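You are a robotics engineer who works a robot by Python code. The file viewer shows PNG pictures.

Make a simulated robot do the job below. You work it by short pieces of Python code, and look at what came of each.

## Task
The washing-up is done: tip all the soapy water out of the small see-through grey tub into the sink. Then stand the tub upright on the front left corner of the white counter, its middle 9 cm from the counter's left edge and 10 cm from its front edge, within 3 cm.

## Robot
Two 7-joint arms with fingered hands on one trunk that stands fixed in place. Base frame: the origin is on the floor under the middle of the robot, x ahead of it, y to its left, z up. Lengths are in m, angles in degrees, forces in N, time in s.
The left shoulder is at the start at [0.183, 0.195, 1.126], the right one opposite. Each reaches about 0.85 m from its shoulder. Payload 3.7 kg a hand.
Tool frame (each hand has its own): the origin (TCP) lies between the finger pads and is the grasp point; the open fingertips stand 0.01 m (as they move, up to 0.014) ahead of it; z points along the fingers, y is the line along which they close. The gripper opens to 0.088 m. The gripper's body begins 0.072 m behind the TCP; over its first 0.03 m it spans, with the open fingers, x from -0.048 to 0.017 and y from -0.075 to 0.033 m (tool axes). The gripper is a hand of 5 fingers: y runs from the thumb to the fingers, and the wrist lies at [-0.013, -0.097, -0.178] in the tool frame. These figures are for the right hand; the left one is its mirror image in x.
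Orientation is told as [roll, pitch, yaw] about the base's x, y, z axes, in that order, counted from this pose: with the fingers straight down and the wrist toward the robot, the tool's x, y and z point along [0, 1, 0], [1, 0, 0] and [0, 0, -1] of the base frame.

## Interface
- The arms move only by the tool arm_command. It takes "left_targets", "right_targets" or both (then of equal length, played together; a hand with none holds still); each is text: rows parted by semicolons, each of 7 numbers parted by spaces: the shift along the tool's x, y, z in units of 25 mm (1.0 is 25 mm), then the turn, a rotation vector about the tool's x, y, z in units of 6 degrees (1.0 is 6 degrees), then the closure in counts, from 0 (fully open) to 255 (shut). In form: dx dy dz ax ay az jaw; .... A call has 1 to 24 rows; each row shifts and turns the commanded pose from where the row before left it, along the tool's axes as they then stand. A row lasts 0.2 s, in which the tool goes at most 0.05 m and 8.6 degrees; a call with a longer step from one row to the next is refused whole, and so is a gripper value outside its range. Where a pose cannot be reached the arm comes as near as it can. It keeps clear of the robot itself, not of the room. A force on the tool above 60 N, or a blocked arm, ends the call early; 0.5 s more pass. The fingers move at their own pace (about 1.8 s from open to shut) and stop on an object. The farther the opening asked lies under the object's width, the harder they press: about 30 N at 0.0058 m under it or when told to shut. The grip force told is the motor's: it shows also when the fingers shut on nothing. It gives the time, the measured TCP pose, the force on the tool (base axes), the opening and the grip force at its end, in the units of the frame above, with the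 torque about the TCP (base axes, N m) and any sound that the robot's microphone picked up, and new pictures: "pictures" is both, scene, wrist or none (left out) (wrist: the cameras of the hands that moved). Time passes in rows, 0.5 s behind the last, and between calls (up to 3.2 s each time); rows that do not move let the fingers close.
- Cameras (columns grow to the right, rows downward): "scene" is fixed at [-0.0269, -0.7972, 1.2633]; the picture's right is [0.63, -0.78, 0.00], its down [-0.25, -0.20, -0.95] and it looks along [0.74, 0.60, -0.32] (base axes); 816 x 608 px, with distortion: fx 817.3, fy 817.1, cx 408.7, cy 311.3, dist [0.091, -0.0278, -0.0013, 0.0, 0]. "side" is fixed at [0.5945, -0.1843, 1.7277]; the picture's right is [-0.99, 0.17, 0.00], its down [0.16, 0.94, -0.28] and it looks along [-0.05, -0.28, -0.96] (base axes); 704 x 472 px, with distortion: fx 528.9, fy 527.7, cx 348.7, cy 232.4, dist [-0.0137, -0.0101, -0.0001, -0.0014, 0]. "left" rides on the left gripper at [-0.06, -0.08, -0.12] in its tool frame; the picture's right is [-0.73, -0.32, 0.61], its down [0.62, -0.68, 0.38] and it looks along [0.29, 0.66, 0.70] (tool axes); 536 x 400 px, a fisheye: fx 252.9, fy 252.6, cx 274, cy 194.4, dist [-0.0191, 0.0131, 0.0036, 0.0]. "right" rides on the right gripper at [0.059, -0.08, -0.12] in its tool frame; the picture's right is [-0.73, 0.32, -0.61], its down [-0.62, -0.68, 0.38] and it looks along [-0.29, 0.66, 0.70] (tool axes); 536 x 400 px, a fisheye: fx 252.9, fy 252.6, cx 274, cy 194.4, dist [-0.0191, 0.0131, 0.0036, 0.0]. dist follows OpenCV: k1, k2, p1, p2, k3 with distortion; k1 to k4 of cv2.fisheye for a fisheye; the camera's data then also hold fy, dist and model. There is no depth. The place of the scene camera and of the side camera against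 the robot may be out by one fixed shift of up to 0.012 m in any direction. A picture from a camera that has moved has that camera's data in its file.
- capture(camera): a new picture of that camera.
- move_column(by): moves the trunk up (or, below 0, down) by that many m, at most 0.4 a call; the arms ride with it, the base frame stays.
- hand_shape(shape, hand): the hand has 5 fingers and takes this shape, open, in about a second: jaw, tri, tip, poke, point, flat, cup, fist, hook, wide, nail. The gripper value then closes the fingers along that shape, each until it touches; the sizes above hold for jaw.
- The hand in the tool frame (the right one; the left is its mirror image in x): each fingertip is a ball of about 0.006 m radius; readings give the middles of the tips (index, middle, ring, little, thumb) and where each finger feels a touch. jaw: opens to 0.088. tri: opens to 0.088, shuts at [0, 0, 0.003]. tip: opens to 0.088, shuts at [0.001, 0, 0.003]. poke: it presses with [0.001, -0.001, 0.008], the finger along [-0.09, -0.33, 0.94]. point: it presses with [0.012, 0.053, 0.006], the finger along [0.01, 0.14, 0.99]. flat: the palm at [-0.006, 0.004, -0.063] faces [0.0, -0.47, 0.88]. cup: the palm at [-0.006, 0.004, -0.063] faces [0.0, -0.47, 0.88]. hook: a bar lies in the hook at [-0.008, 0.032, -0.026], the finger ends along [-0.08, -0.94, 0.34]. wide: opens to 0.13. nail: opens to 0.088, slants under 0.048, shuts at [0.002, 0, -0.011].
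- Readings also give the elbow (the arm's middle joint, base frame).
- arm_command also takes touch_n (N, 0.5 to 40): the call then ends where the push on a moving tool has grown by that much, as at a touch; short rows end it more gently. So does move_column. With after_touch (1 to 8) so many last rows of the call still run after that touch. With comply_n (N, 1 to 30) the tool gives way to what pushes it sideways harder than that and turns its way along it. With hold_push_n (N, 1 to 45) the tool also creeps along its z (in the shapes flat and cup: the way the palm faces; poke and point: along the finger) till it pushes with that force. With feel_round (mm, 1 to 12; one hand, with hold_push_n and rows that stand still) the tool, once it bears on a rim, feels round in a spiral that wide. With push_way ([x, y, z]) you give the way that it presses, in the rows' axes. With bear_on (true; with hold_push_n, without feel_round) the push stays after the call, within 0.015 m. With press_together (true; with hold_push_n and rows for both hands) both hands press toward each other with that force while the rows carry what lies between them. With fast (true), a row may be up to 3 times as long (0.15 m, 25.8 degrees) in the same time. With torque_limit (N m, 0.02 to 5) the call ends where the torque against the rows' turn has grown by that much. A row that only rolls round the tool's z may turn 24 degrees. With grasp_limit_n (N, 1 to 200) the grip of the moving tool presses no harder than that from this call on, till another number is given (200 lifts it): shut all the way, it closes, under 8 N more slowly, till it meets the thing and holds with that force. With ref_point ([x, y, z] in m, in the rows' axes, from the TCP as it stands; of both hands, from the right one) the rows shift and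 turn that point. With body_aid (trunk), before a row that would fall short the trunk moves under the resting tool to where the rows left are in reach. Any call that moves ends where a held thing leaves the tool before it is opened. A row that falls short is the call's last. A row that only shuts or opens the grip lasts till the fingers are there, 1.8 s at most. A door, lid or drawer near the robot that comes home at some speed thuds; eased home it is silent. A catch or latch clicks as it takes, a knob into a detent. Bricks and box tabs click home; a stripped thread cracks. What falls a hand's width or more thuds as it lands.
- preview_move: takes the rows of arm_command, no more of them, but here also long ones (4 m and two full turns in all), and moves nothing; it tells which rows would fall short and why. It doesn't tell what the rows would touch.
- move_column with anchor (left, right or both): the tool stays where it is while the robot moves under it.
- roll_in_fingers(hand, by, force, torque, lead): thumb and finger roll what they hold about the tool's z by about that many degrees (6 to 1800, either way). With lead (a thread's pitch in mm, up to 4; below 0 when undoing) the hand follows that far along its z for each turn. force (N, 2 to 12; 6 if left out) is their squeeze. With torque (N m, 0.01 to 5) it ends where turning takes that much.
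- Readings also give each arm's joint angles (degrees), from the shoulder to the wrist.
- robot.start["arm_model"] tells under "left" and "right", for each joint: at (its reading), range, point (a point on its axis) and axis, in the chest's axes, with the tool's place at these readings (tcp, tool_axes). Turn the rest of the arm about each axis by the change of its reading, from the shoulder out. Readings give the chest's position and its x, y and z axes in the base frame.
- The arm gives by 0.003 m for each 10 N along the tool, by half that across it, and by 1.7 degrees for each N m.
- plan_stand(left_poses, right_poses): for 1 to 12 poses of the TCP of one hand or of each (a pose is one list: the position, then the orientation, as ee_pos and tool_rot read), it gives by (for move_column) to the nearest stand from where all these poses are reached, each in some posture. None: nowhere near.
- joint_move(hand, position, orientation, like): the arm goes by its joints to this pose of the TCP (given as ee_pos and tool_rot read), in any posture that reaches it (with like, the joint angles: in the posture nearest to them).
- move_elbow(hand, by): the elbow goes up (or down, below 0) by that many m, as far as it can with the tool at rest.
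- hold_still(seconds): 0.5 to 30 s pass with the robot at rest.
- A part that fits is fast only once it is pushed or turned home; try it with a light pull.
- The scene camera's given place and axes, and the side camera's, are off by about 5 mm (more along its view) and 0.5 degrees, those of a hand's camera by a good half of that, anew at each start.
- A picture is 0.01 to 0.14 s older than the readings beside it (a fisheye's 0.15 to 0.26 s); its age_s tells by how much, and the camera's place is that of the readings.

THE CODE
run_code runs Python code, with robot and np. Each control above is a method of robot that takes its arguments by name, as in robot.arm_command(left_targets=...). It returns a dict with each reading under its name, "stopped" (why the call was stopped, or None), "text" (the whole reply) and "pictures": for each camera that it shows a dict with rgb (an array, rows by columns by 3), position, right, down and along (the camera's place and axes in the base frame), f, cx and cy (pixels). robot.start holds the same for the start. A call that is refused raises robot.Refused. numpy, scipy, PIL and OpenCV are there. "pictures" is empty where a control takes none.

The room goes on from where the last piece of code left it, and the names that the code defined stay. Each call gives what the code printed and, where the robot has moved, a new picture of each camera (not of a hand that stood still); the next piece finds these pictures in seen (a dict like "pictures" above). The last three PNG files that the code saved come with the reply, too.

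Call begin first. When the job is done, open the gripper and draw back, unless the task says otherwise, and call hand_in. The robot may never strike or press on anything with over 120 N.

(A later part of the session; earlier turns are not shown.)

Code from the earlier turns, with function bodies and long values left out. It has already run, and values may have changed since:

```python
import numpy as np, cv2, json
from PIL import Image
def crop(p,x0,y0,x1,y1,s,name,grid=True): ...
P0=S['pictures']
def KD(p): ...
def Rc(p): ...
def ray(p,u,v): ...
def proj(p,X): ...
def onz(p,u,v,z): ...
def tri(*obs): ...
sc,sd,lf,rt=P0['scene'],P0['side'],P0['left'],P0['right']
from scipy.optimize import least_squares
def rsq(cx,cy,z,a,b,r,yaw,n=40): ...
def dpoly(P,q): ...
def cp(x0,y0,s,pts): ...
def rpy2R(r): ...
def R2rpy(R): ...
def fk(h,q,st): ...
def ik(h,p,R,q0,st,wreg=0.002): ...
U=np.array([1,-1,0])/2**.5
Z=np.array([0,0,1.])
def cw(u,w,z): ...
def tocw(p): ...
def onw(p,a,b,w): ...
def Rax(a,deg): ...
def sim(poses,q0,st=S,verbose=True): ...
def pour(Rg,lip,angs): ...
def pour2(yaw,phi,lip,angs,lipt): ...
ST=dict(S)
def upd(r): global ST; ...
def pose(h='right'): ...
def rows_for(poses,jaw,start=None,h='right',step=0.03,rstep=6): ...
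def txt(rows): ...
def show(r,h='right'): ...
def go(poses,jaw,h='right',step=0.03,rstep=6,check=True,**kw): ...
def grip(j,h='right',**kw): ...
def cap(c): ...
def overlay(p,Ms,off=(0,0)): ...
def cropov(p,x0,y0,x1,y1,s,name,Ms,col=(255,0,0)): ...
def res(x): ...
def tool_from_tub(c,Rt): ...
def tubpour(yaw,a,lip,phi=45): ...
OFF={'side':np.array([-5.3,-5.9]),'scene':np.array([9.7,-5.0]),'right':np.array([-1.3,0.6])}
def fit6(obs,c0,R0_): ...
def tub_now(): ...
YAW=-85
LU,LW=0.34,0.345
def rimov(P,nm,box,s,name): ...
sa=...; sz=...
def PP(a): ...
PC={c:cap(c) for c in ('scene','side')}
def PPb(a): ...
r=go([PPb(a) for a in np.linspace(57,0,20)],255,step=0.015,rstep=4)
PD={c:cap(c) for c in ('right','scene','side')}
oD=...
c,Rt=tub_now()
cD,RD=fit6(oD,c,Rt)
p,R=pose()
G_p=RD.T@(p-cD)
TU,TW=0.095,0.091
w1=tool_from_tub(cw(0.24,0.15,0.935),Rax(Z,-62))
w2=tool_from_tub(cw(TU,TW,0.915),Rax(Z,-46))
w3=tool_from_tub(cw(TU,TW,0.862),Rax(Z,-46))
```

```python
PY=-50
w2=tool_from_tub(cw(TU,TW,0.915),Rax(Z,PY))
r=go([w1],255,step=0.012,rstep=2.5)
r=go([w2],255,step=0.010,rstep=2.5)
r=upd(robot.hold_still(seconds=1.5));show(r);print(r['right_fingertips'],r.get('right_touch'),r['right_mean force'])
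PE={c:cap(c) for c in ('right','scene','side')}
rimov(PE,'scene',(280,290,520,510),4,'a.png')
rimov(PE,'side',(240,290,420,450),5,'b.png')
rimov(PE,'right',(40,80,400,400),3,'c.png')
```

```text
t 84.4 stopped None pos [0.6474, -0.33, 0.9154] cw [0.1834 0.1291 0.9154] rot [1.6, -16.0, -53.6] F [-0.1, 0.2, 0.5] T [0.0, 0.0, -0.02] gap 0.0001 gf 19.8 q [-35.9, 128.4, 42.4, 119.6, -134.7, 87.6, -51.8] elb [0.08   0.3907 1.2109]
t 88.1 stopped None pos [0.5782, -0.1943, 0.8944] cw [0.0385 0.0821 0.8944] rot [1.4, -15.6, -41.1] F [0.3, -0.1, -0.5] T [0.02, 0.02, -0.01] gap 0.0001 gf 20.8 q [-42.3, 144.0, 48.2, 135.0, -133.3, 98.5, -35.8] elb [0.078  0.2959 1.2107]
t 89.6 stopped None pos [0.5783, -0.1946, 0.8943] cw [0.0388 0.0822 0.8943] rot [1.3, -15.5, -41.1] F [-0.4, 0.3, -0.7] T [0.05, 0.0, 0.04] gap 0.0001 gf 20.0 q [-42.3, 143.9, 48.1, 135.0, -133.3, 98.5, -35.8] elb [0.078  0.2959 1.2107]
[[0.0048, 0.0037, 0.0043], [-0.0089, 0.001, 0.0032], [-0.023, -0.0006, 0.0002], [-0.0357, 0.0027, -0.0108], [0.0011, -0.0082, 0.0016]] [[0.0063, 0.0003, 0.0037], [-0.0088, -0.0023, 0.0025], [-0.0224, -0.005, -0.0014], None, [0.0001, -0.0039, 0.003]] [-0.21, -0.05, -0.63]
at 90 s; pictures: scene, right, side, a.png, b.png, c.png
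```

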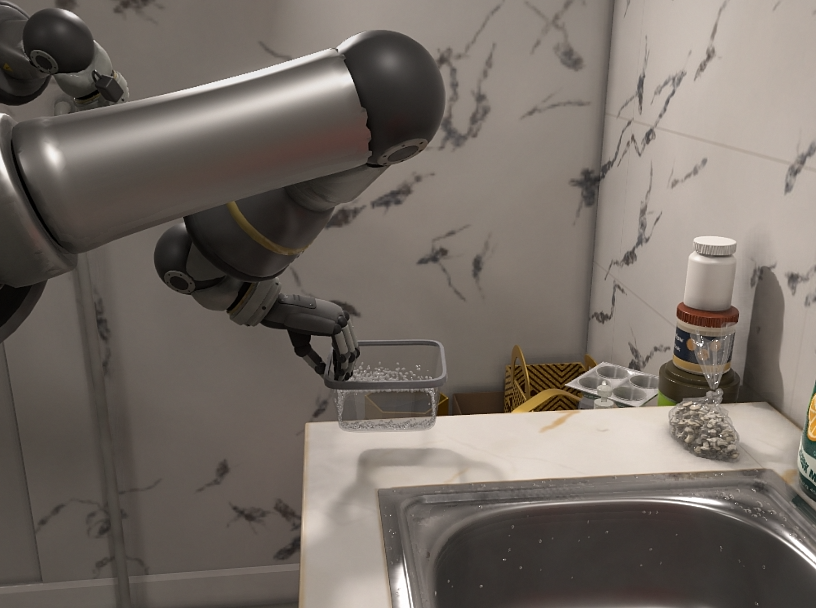

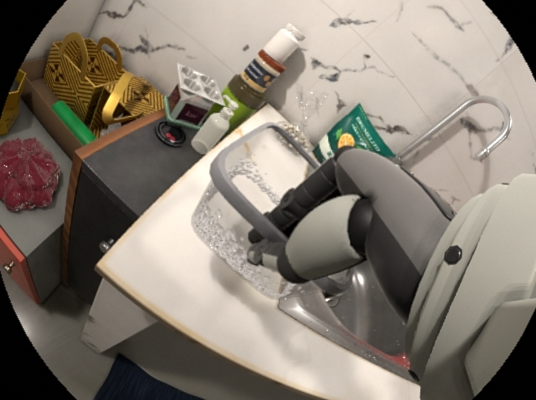

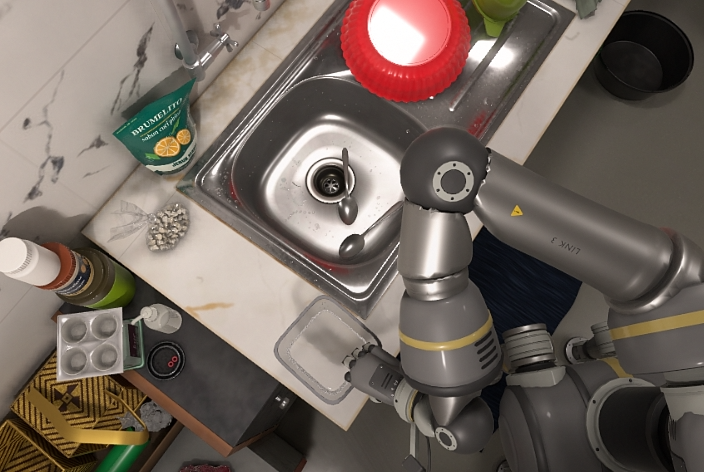

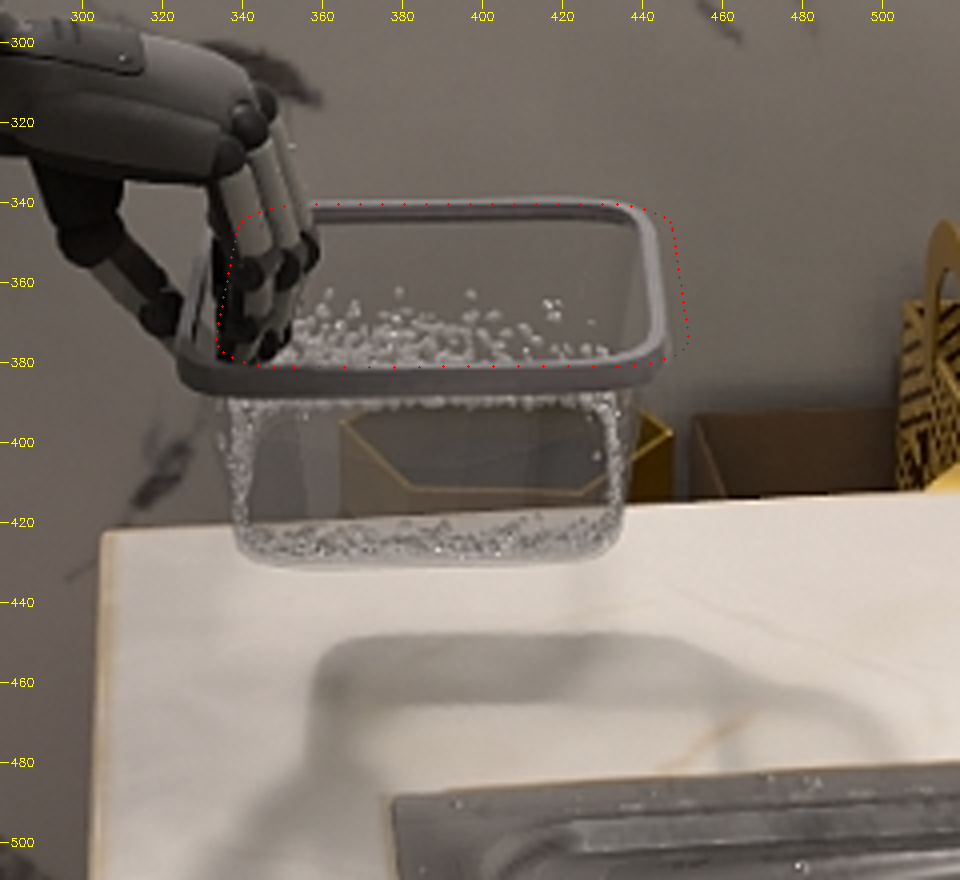

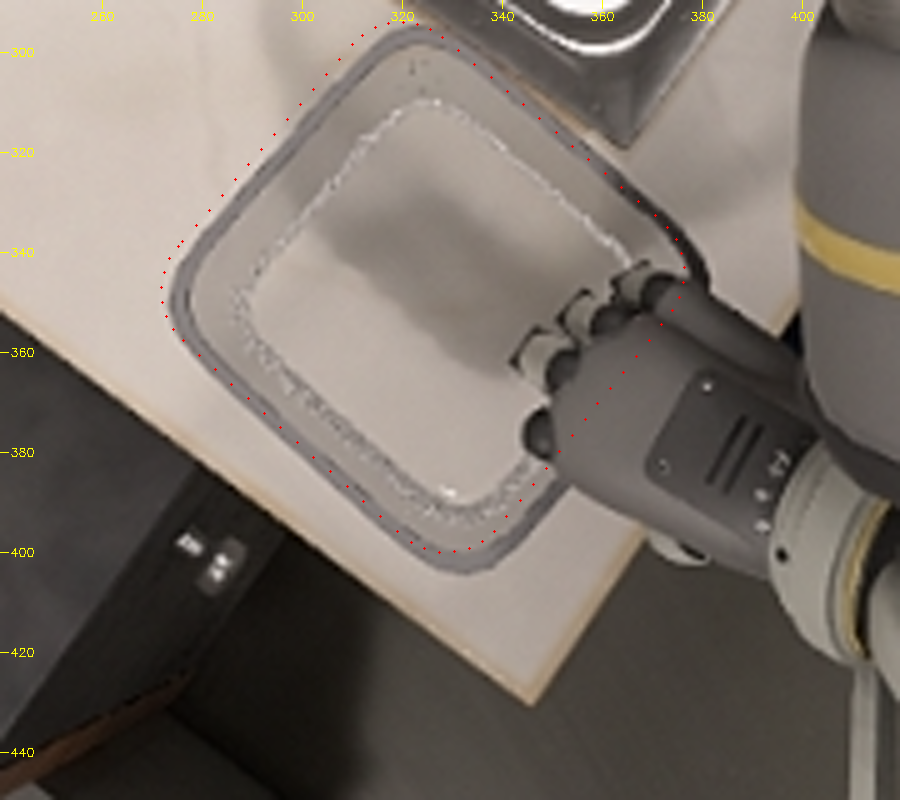

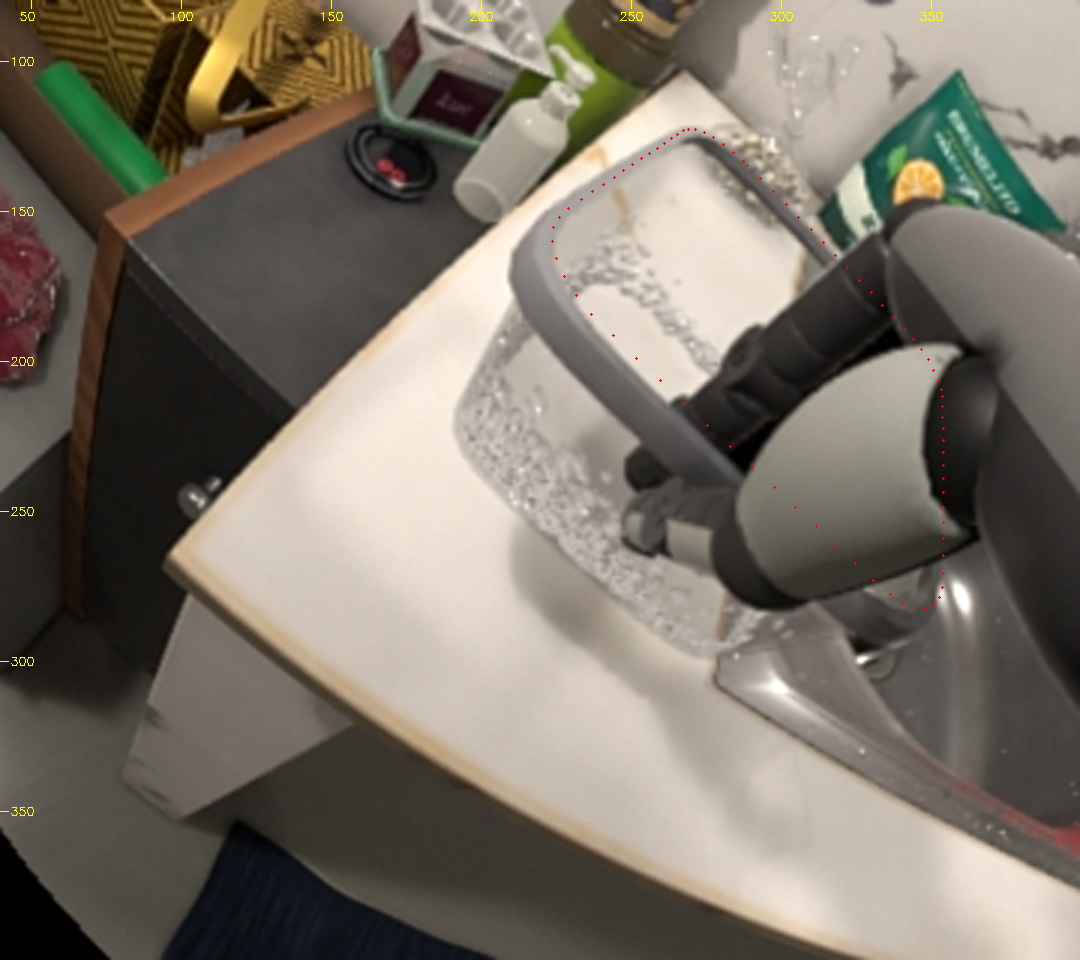

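```python
oE=[(PE['side'],'side',cp(240,290,5,[(420,33),(360,72),(280,160),(200,250),(178,300),(205,360),(300,450),(400,535),(460,565),(530,510),(480,62),(580,155),(670,235),(700,280)])),
    (PE['scene'],'scene',cp(280,290,4,[(330,204),(450,203),(600,202),(645,215),(655,280),(660,340),(600,364),(450,368),(300,371),(210,368),(183,345),(195,300)])),
    (PE['right'],'right',cp(40,80,3,[(690,133),(630,163),(560,210),(545,250),(580,320),(640,390),(700,440),(740,160),(800,228)]))]
c,Rt=tub_now()
cE,RE=fit6(oE,c,Rt)
for z in (0.79,0.795,0.80):
    print(z,'corner',tocw(onz(PE['right'],96.8,263.8,z)),'front',tocw(onz(PE['right'],*cp(40,80,3,[(500,785)])[0],z)),'left',tocw(onz(PE['right'],*cp(40,80,3,[(380,335)])[0],z)),'sinkFL',tocw(onz(PE['right'],*cp(40,80,3,[(718,680)])[0],z)))
print('side corner',tocw(onz(sd,346-OFF['side'][0],429.5-OFF['side'][1],0.797)),'scene corner',tocw(onz(sc,306-OFF['scene'][0],422.3-OFF['scene'][1],0.797)))
X=tri((PE['right'],96.8,263.8),(rt,96,106),(lf,376.3,223.5));print(tocw(X[0]),X[1])
```

```text
centre [0.0913 0.0912 0.9147] rpy [  0.7   0.1 -51. ] res 0.52 [-0.5  0.1 -0.7  0.3 -0.3  0.1]
0.79 corner [0.0029 0.0017 0.79  ] front [0.0055 0.1127 0.79  ] left [0.1177 0.0015 0.79  ] sinkFL [0.0866 0.1772 0.79  ]
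0.795 corner [0.0009 0.0025 0.795 ] front [0.0036 0.1107 0.795 ] left [0.1129 0.0023 0.795 ] sinkFL [0.0827 0.1737 0.795 ]
0.8 corner [-0.001   0.0033  0.8   ] front [0.0016 0.1088 0.8   ] left [0.1082 0.0031 0.8   ] sinkFL [0.0787 0.1701 0.8   ]
side corner [-0.0034  0.0055  0.797 ] scene corner [-0.0056  0.001   0.797 ]
[-5.000e-04  1.300e-03  7.966e-01] [0.0017, 0.0032, 0.0037]
at 90 s; pictures: none, as the robot has not moved
```

```python
p,R=pose();G_R=RE.T@R;G_p=RE.T@(p-cE)
TU,TW=0.101,0.092
r=go([tool_from_tub(cw(TU,TW,0.877),Rax(Z,-50))],255,step=0.006,rstep=2.5)
r=upd(robot.hold_still(seconds=1));show(r);print(tocw(tub_now()[0]),r['right_mean force'])
r=go([tool_from_tub(cw(TU,TW,0.861),Rax(Z,-50))],255,step=0.001,rstep=2.5,touch_n=2.0)
r=upd(robot.hold_still(seconds=1.5));show(r);print(tocw(tub_now()[0]),r['right_mean force'],r.get('right_touch'))
PF={c:cap(c) for c in ('right','scene','side')}
rimov(PF,'scene',(280,320,500,510),5,'a.png')
rimov(PF,'right',(100,80,400,360),3,'c.png')
```

```text
t 91.3 stopped None pos [0.5824, -0.2016, 0.8576] cw [0.0467 0.0843 0.8576] rot [0.7, -15.3, -39.9] F [-1.2, -0.4, 0.1] T [0.03, 0.01, 0.01] gap 0.0001 gf 20.1 q [-46.8, 144.3, 45.0, 132.2, -139.1, 96.3, -35.0] elb [0.0803 0.2888 1.1856]
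t 92.3 stopped None pos [0.5822, -0.2016, 0.8578] cw [0.0465 0.0844 0.8578] rot [0.7, -15.3, -39.9] F [0.0, 0.4, 0.1] T [0.03, 0.03, -0.02] gap 0.0001 gf 19.4 q [-46.8, 144.2, 45.0, 132.2, -139.1, 96.3, -35.0] elb [0.0803 0.2888 1.1856]
[0.0992 0.0922 0.8781] [-0.18, -0.04, -0.33]
t 95.5 stopped stopped in row 14 (right hand): the force on the tool changed by as much as was asked; the commanded pose now lies on the row's line, as far along as the tool got pos [0.5819, -0.2006, 0.8465] cw [0.0456 0.0839 0.8465] rot [0.6, -15.9, -39.7] F [0.3, -0.9, 0.2] T [0.05, -0.03, -0.03] gap 0.0001 gf 19.9 q [-48.3, 145.3, 44.0, 131.1, -140.4, 96.3, -33.7] elb [0.081  0.2826 1.1767]
t 97.0 stopped None pos [0.5834, -0.2021, 0.8472] cw [0.0477 0.0839 0.8472] rot [0.6, -15.7, -39.9] F [-0.4, 0.4, 1.4] T [0.01, 0.02, -0.01] gap 0.0001 gf 20.0 q [-48.2, 145.2, 44.0, 131.1, -140.4, 96.2, -33.9] elb [0.0785 0.286  1.1779]
[0.1003 0.0917 0.8679] [-0.4, 0.06, 1.05] [[0.0064, 0.0002, 0.0028], [-0.0098, -0.0029, 0.0029], [-0.0222, -0.004, 0.0005], None, [0.0, -0.0043, 0.0026]]
at 97 s; pictures: scene, right, side, a.png, c.png
```

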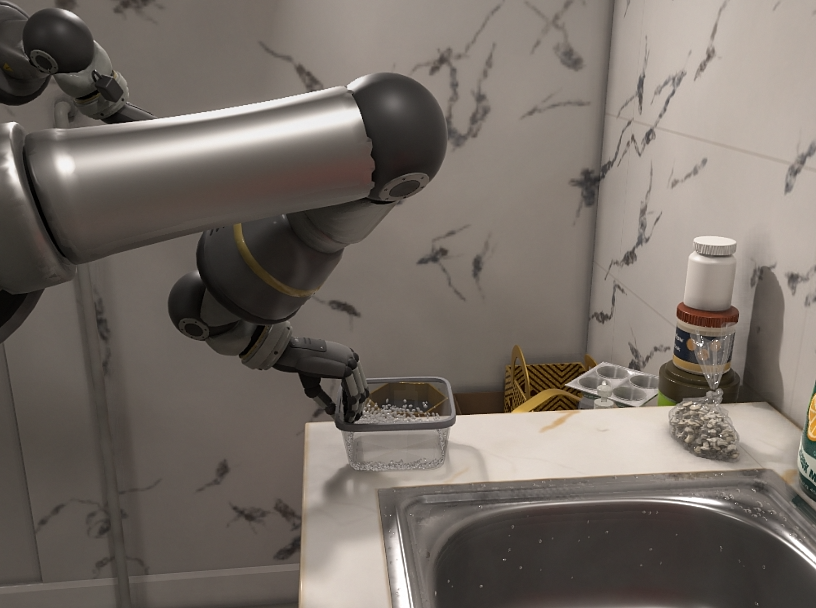

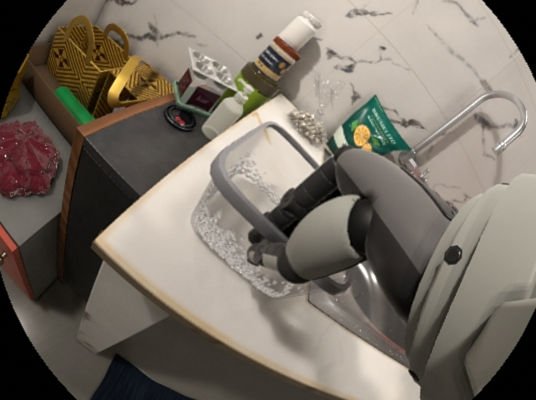

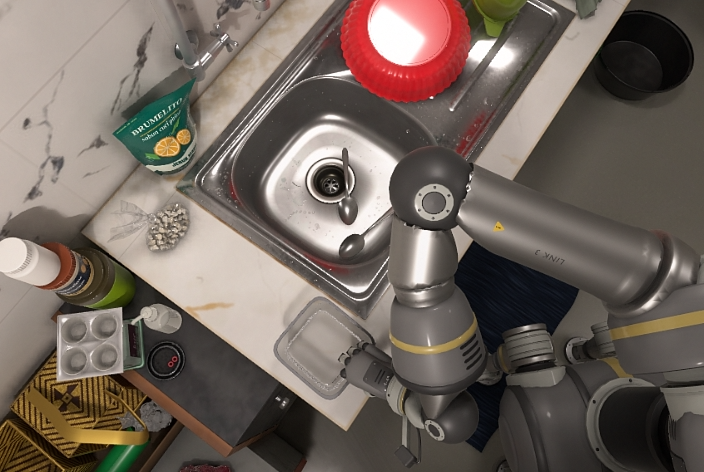

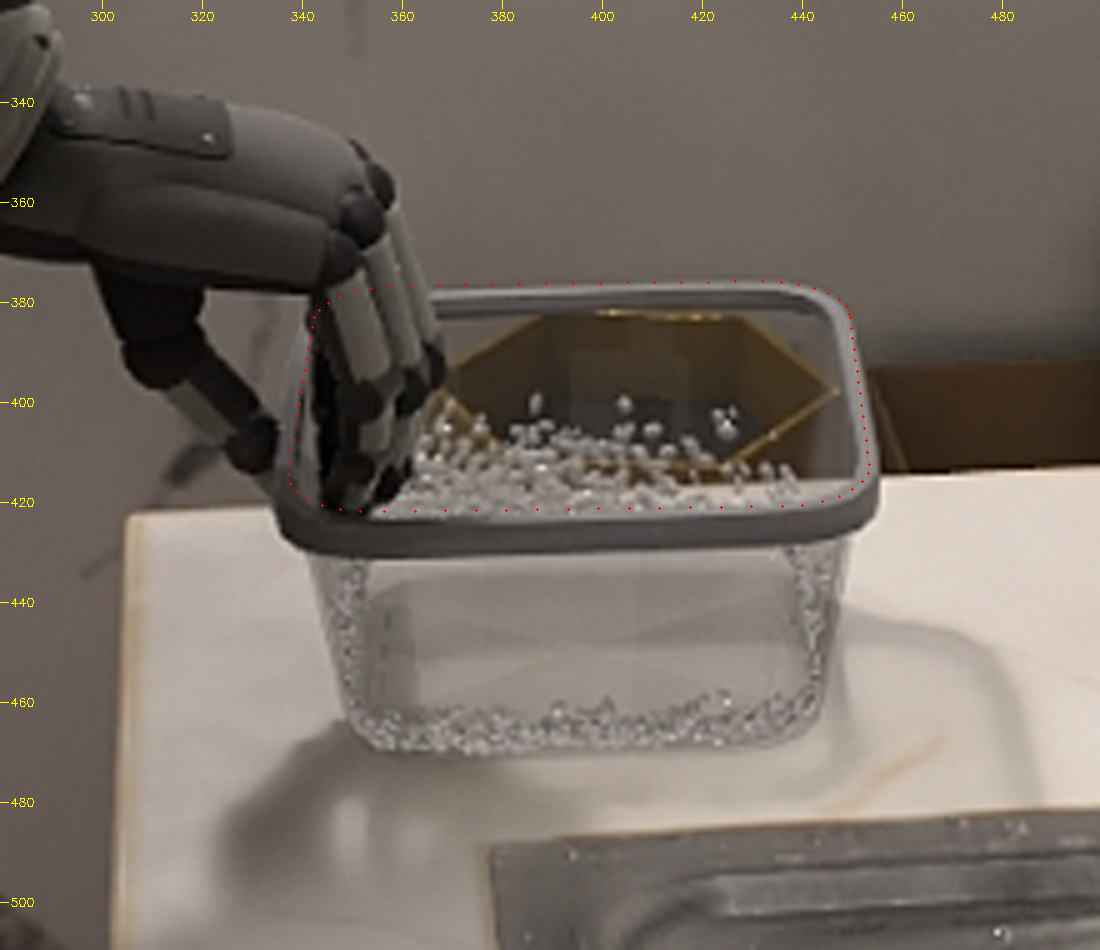

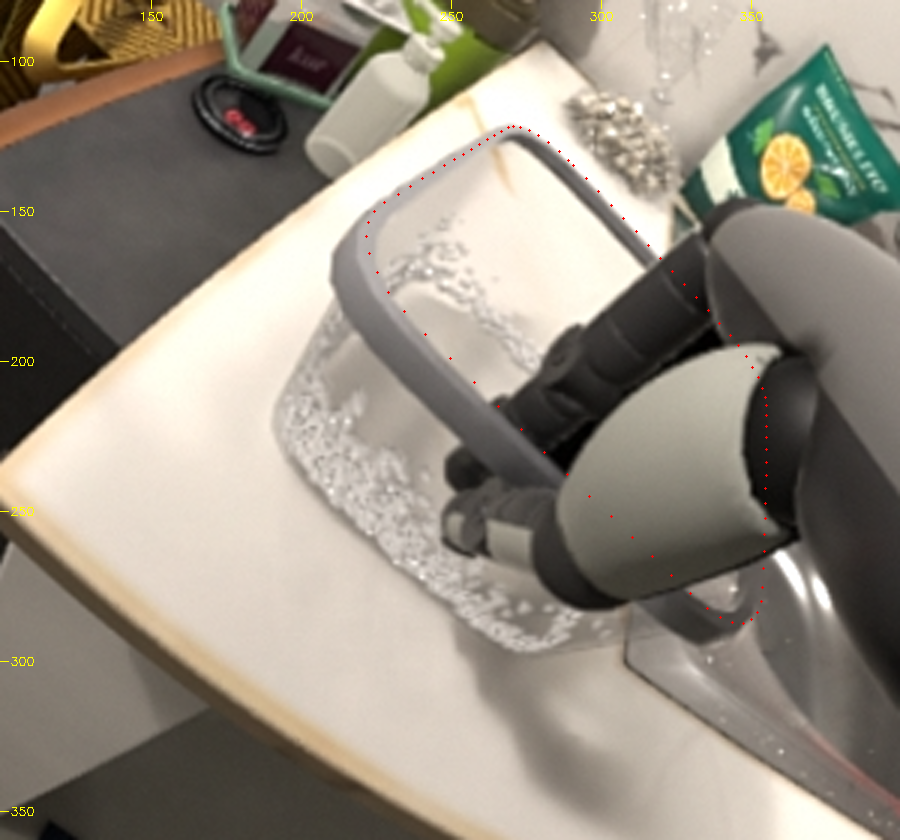

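```python
r=grip(255,grasp_limit_n=5)
r=grip(215)
r=grip(120)
print(r.get('right_touch'))
PG={c:cap(c) for c in ('right','scene','side')}
crop(PG['scene'],280,320,500,510,5,'a.png')
```

```text
t 97.7 stopped None pos [0.5836, -0.202, 0.8472] cw [0.0478 0.0837 0.8472] rot [0.6, -15.7, -39.9] F [0.2, -0.6, 0.3] T [0.01, 0.0, 0.02] gap 0.0001 gf 7.2 q [-48.2, 145.2, 44.0, 131.0, -140.4, 96.2, -33.9] elb [0.0785 0.286  1.1779]
[[0.0011, 0.0027, 0.0044], [-0.0094, 0.0022, 0.0042], [-0.0228, -0.001, 0.0], [-0.0357, 0.0027, -0.0108], [-0.0004, -0.0084, 0.0024]]
t 99.2 stopped None pos [0.5835, -0.2021, 0.847] cw [0.0478 0.0839 0.847 ] rot [0.6, -15.7, -39.9] F [-0.8, 0.0, 1.3] T [-0.01, -0.02, 0.02] gap 0.0166 gf 0.1 q [-48.3, 145.2, 44.0, 131.0, -140.5, 96.2, -33.9] elb [0.0785 0.286  1.1779]
[[0.0043, 0.0128, 0.0034], [-0.0101, 0.0132, 0.0029], [-0.0226, 0.0125, -0.0001], [-0.0356, 0.0152, -0.0099], [0.0009, -0.0146, 0.0018]]
t 100.3 stopped None pos [0.5835, -0.2021, 0.847] cw [0.0478 0.0839 0.847 ] rot [0.6, -15.7, -39.9] F [0.5, 0.8, 0.0] T [-0.01, -0.01, 0.01] gap 0.0453 gf 0.0 q [-48.3, 145.2, 44.0, 131.0, -140.5, 96.2, -33.9] elb [0.0785 0.286  1.1779]
[[0.0047, 0.0287, 0.0032], [-0.0092, 0.0288, 0.0034], [-0.0224, 0.0304, 0.0], [-0.0366, 0.0324, -0.0104], [-0.0004, -0.0288, 0.0017]]
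None
at 100 s; pictures: scene, right, side, a.png
```

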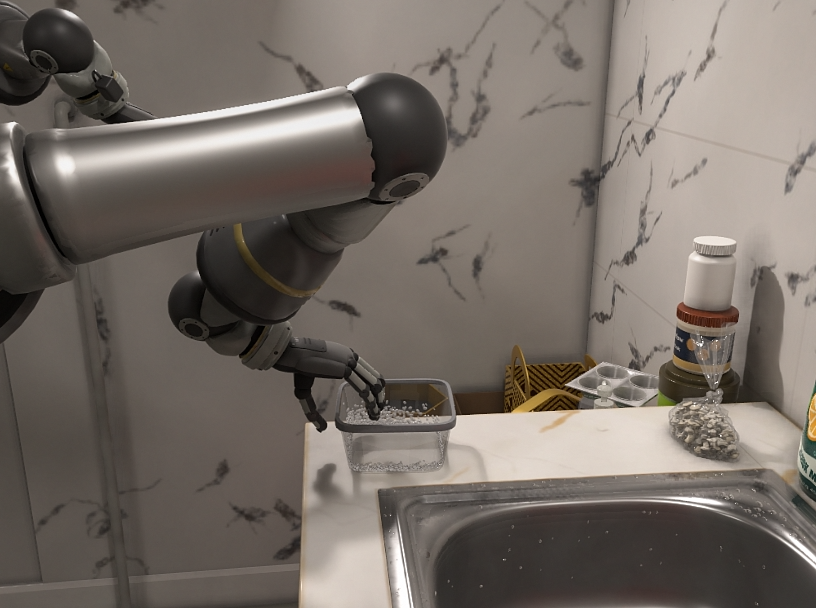

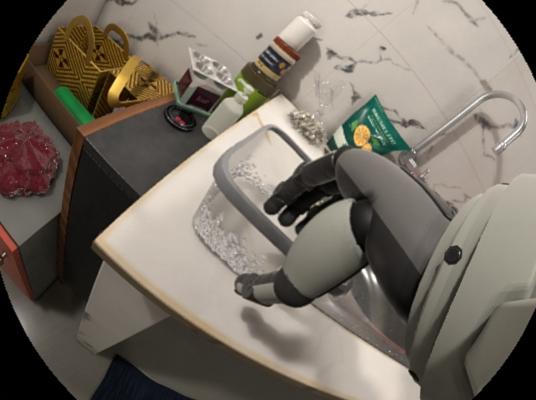

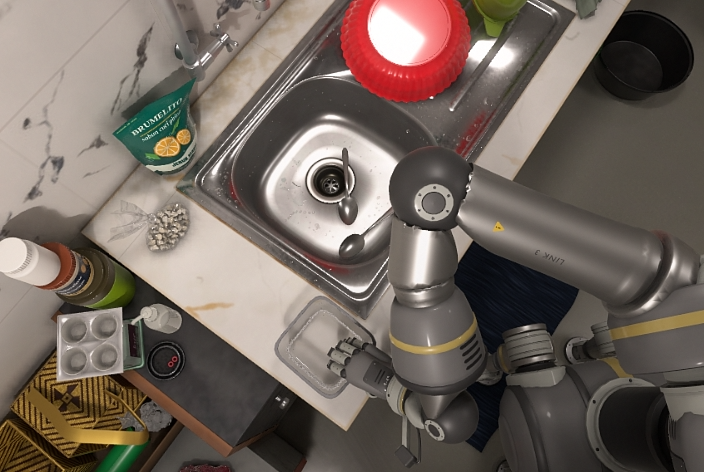

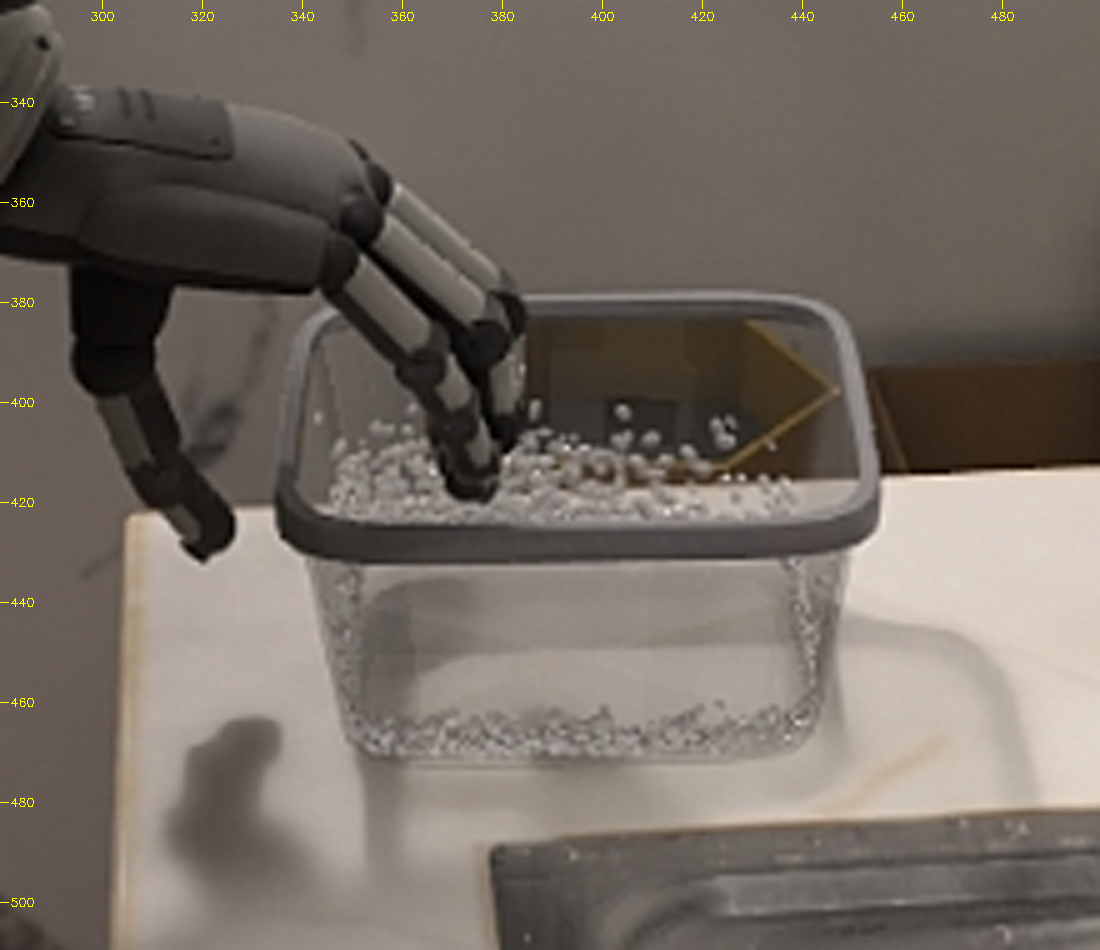

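```python
p,R=pose()
r=go([(p+0.07*Z-0.005*U,R)],120,step=0.01)
if r is not None:
    r=go([(cw(0.08,0.17,1.02),rpy2R([0,-5,-35])),(cw(0.10,0.32,1.10),rpy2R([0,0,-20]))],0,step=0.02,rstep=4)
PH={c:cap(c) for c in ('right','scene','side')}
crop(PH['scene'],280,340,500,510,5,'a.png')
crop(PH['side'],240,280,420,450,5,'b.png')
```

```text
t 102.3 stopped None pos [0.5803, -0.1996, 0.9176] cw [0.0438 0.0844 0.9176] rot [0.6, -15.7, -39.9] F [0.0, 0.9, -0.1] T [0.04, 0.01, -0.01] gap 0.0456 gf 0.0 q [-37.8, 142.3, 48.4, 136.4, -130.9, 97.8, -39.0] elb [0.0742 0.312  1.2236]
t 106.1 stopped None pos [0.4517, -0.4061, 1.0986] cw [0.0989 0.3213 1.0986] rot [-0.1, 0.1, -20.0] F [0.6, 0.3, -0.3] T [0.01, 0.03, -0.02] gap 0.088 gf 0.0 q [8.4, 75.7, 62.6, 135.6, -100.3, 108.5, -133.2] elb [-0.0129  0.6022  1.066 ]
at 106 s; pictures: scene, right, side, a.png, b.png
```

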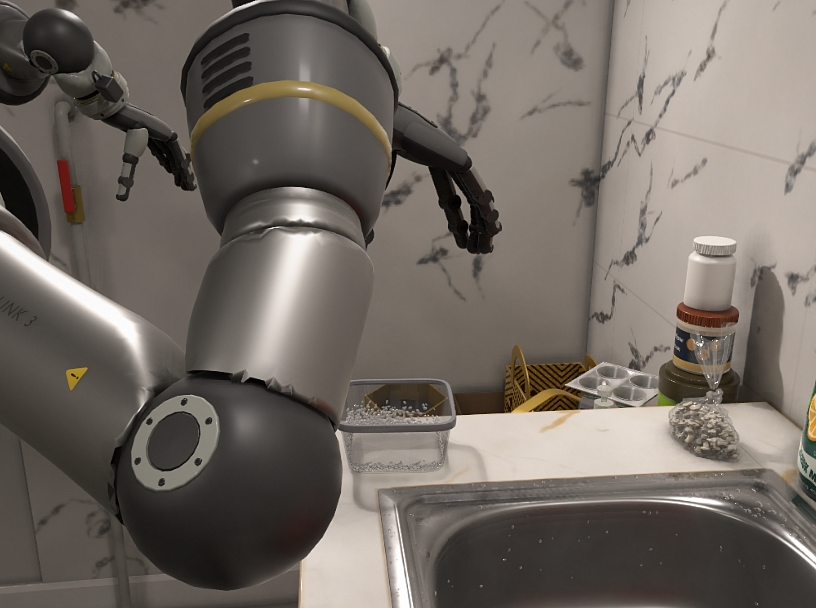

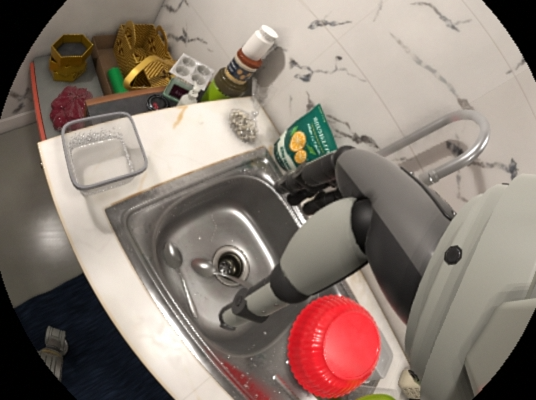

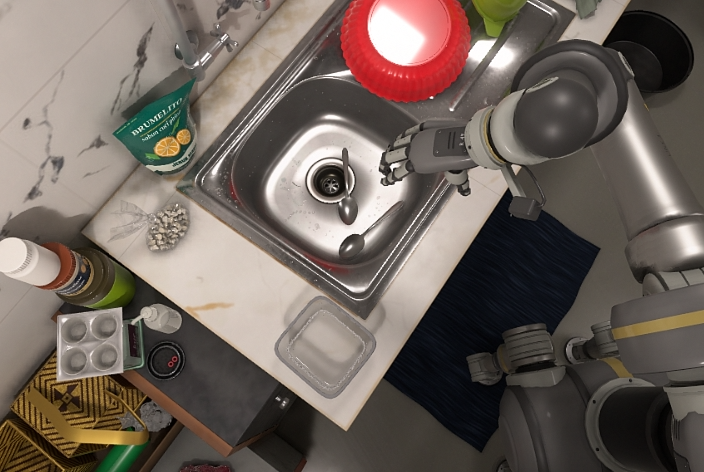

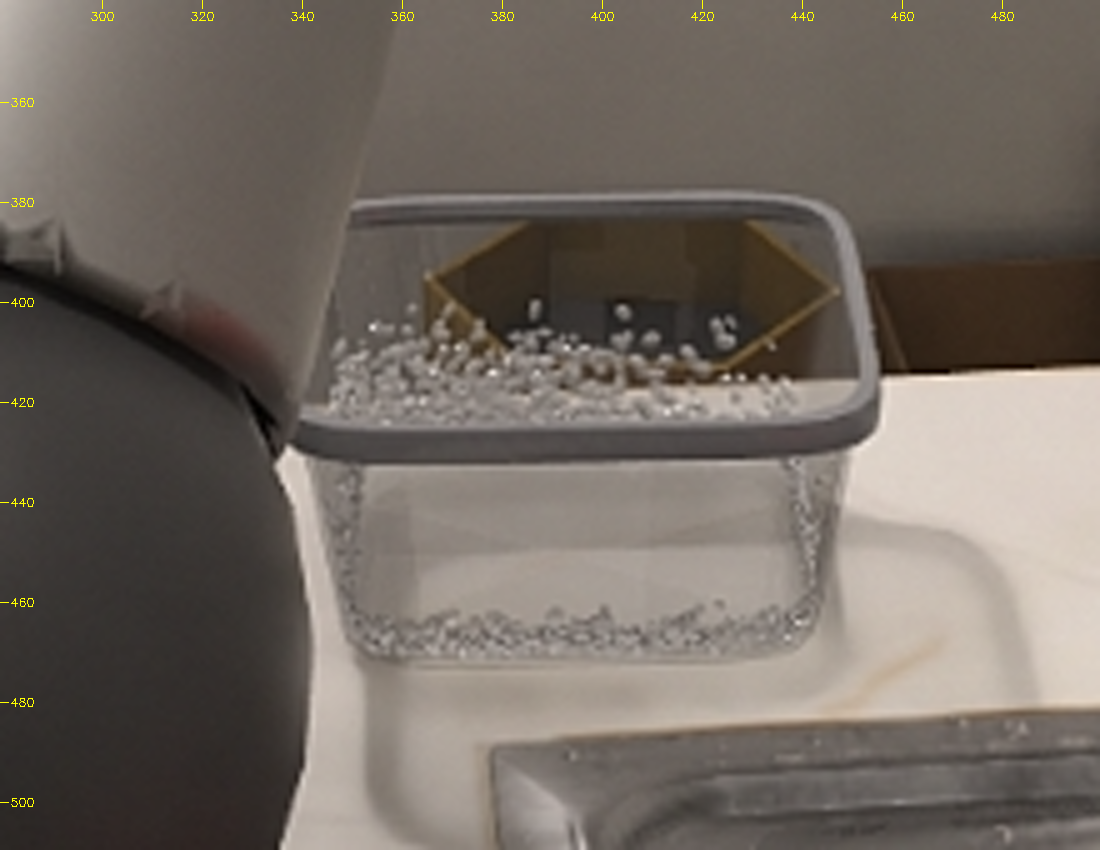

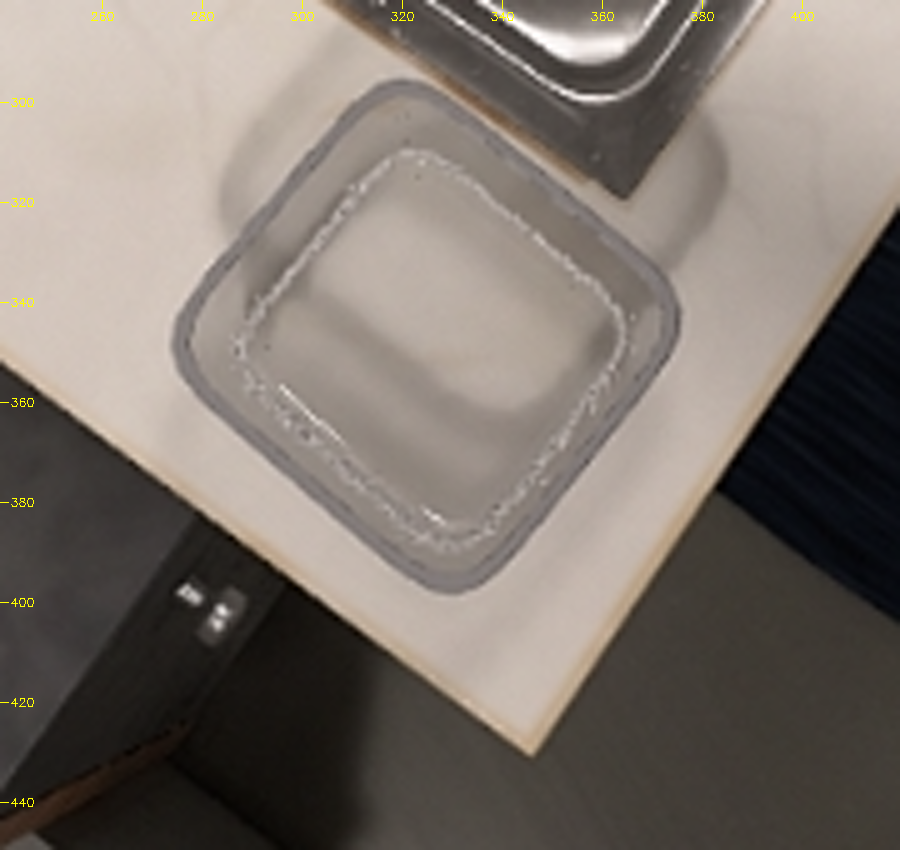

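```python
ps=PH['side']
pts=cp(240,280,5,[(405,87),(350,118),(280,205),(200,298),(181,340),(210,395),(300,475),(400,560),(452,585),(510,548),(590,450),(655,370),(672,320),(630,258),(540,185),(460,115)])
XY=np.array([onz(ps,*q,0.867) for q in pts])
ff=least_squares(lambda x:[dpoly(rsq(x[0],x[1],0,x[3],x[4],0.02,x[2])[:,:2],q[:2]) for q in XY],[0.62,-0.245,-0.87,0.063,0.06],x_scale=[.01,.01,.1,.01,.01])
cc=ff.x[:2]
def dline(a,b):
    A=onz(ps,*cp(240,280,5,[a])[0],0.80)[:2];B=onz(ps,*cp(240,280,5,[b])[0],0.80)[:2];d=(B-A)/np.linalg.norm(B-A);v=cc-A
    return abs(d[0]*v[1]-d[1]*v[0])
print('from left edge',dline((531,755),(10,368)),'from front edge',dline((531,752),(890,212)),'yaw',np.degrees(ff.x[2]))
Image.fromarray(np.vstack([P0['side']['rgb'],ps['rgb']])).save('a.png')
```

```text
from left edge 0.08971199746981366 from front edge 0.10274675477474972 yaw -49.41241952115462
at 106 s; pictures: a.png
```

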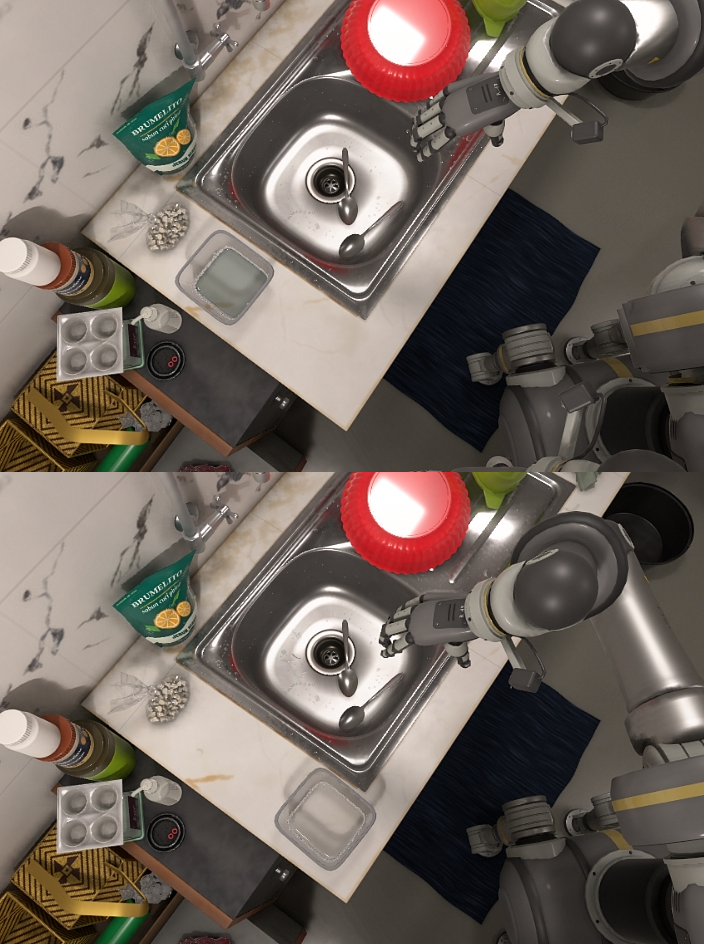

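Request:
hand_in()

```text
Handed in.
```

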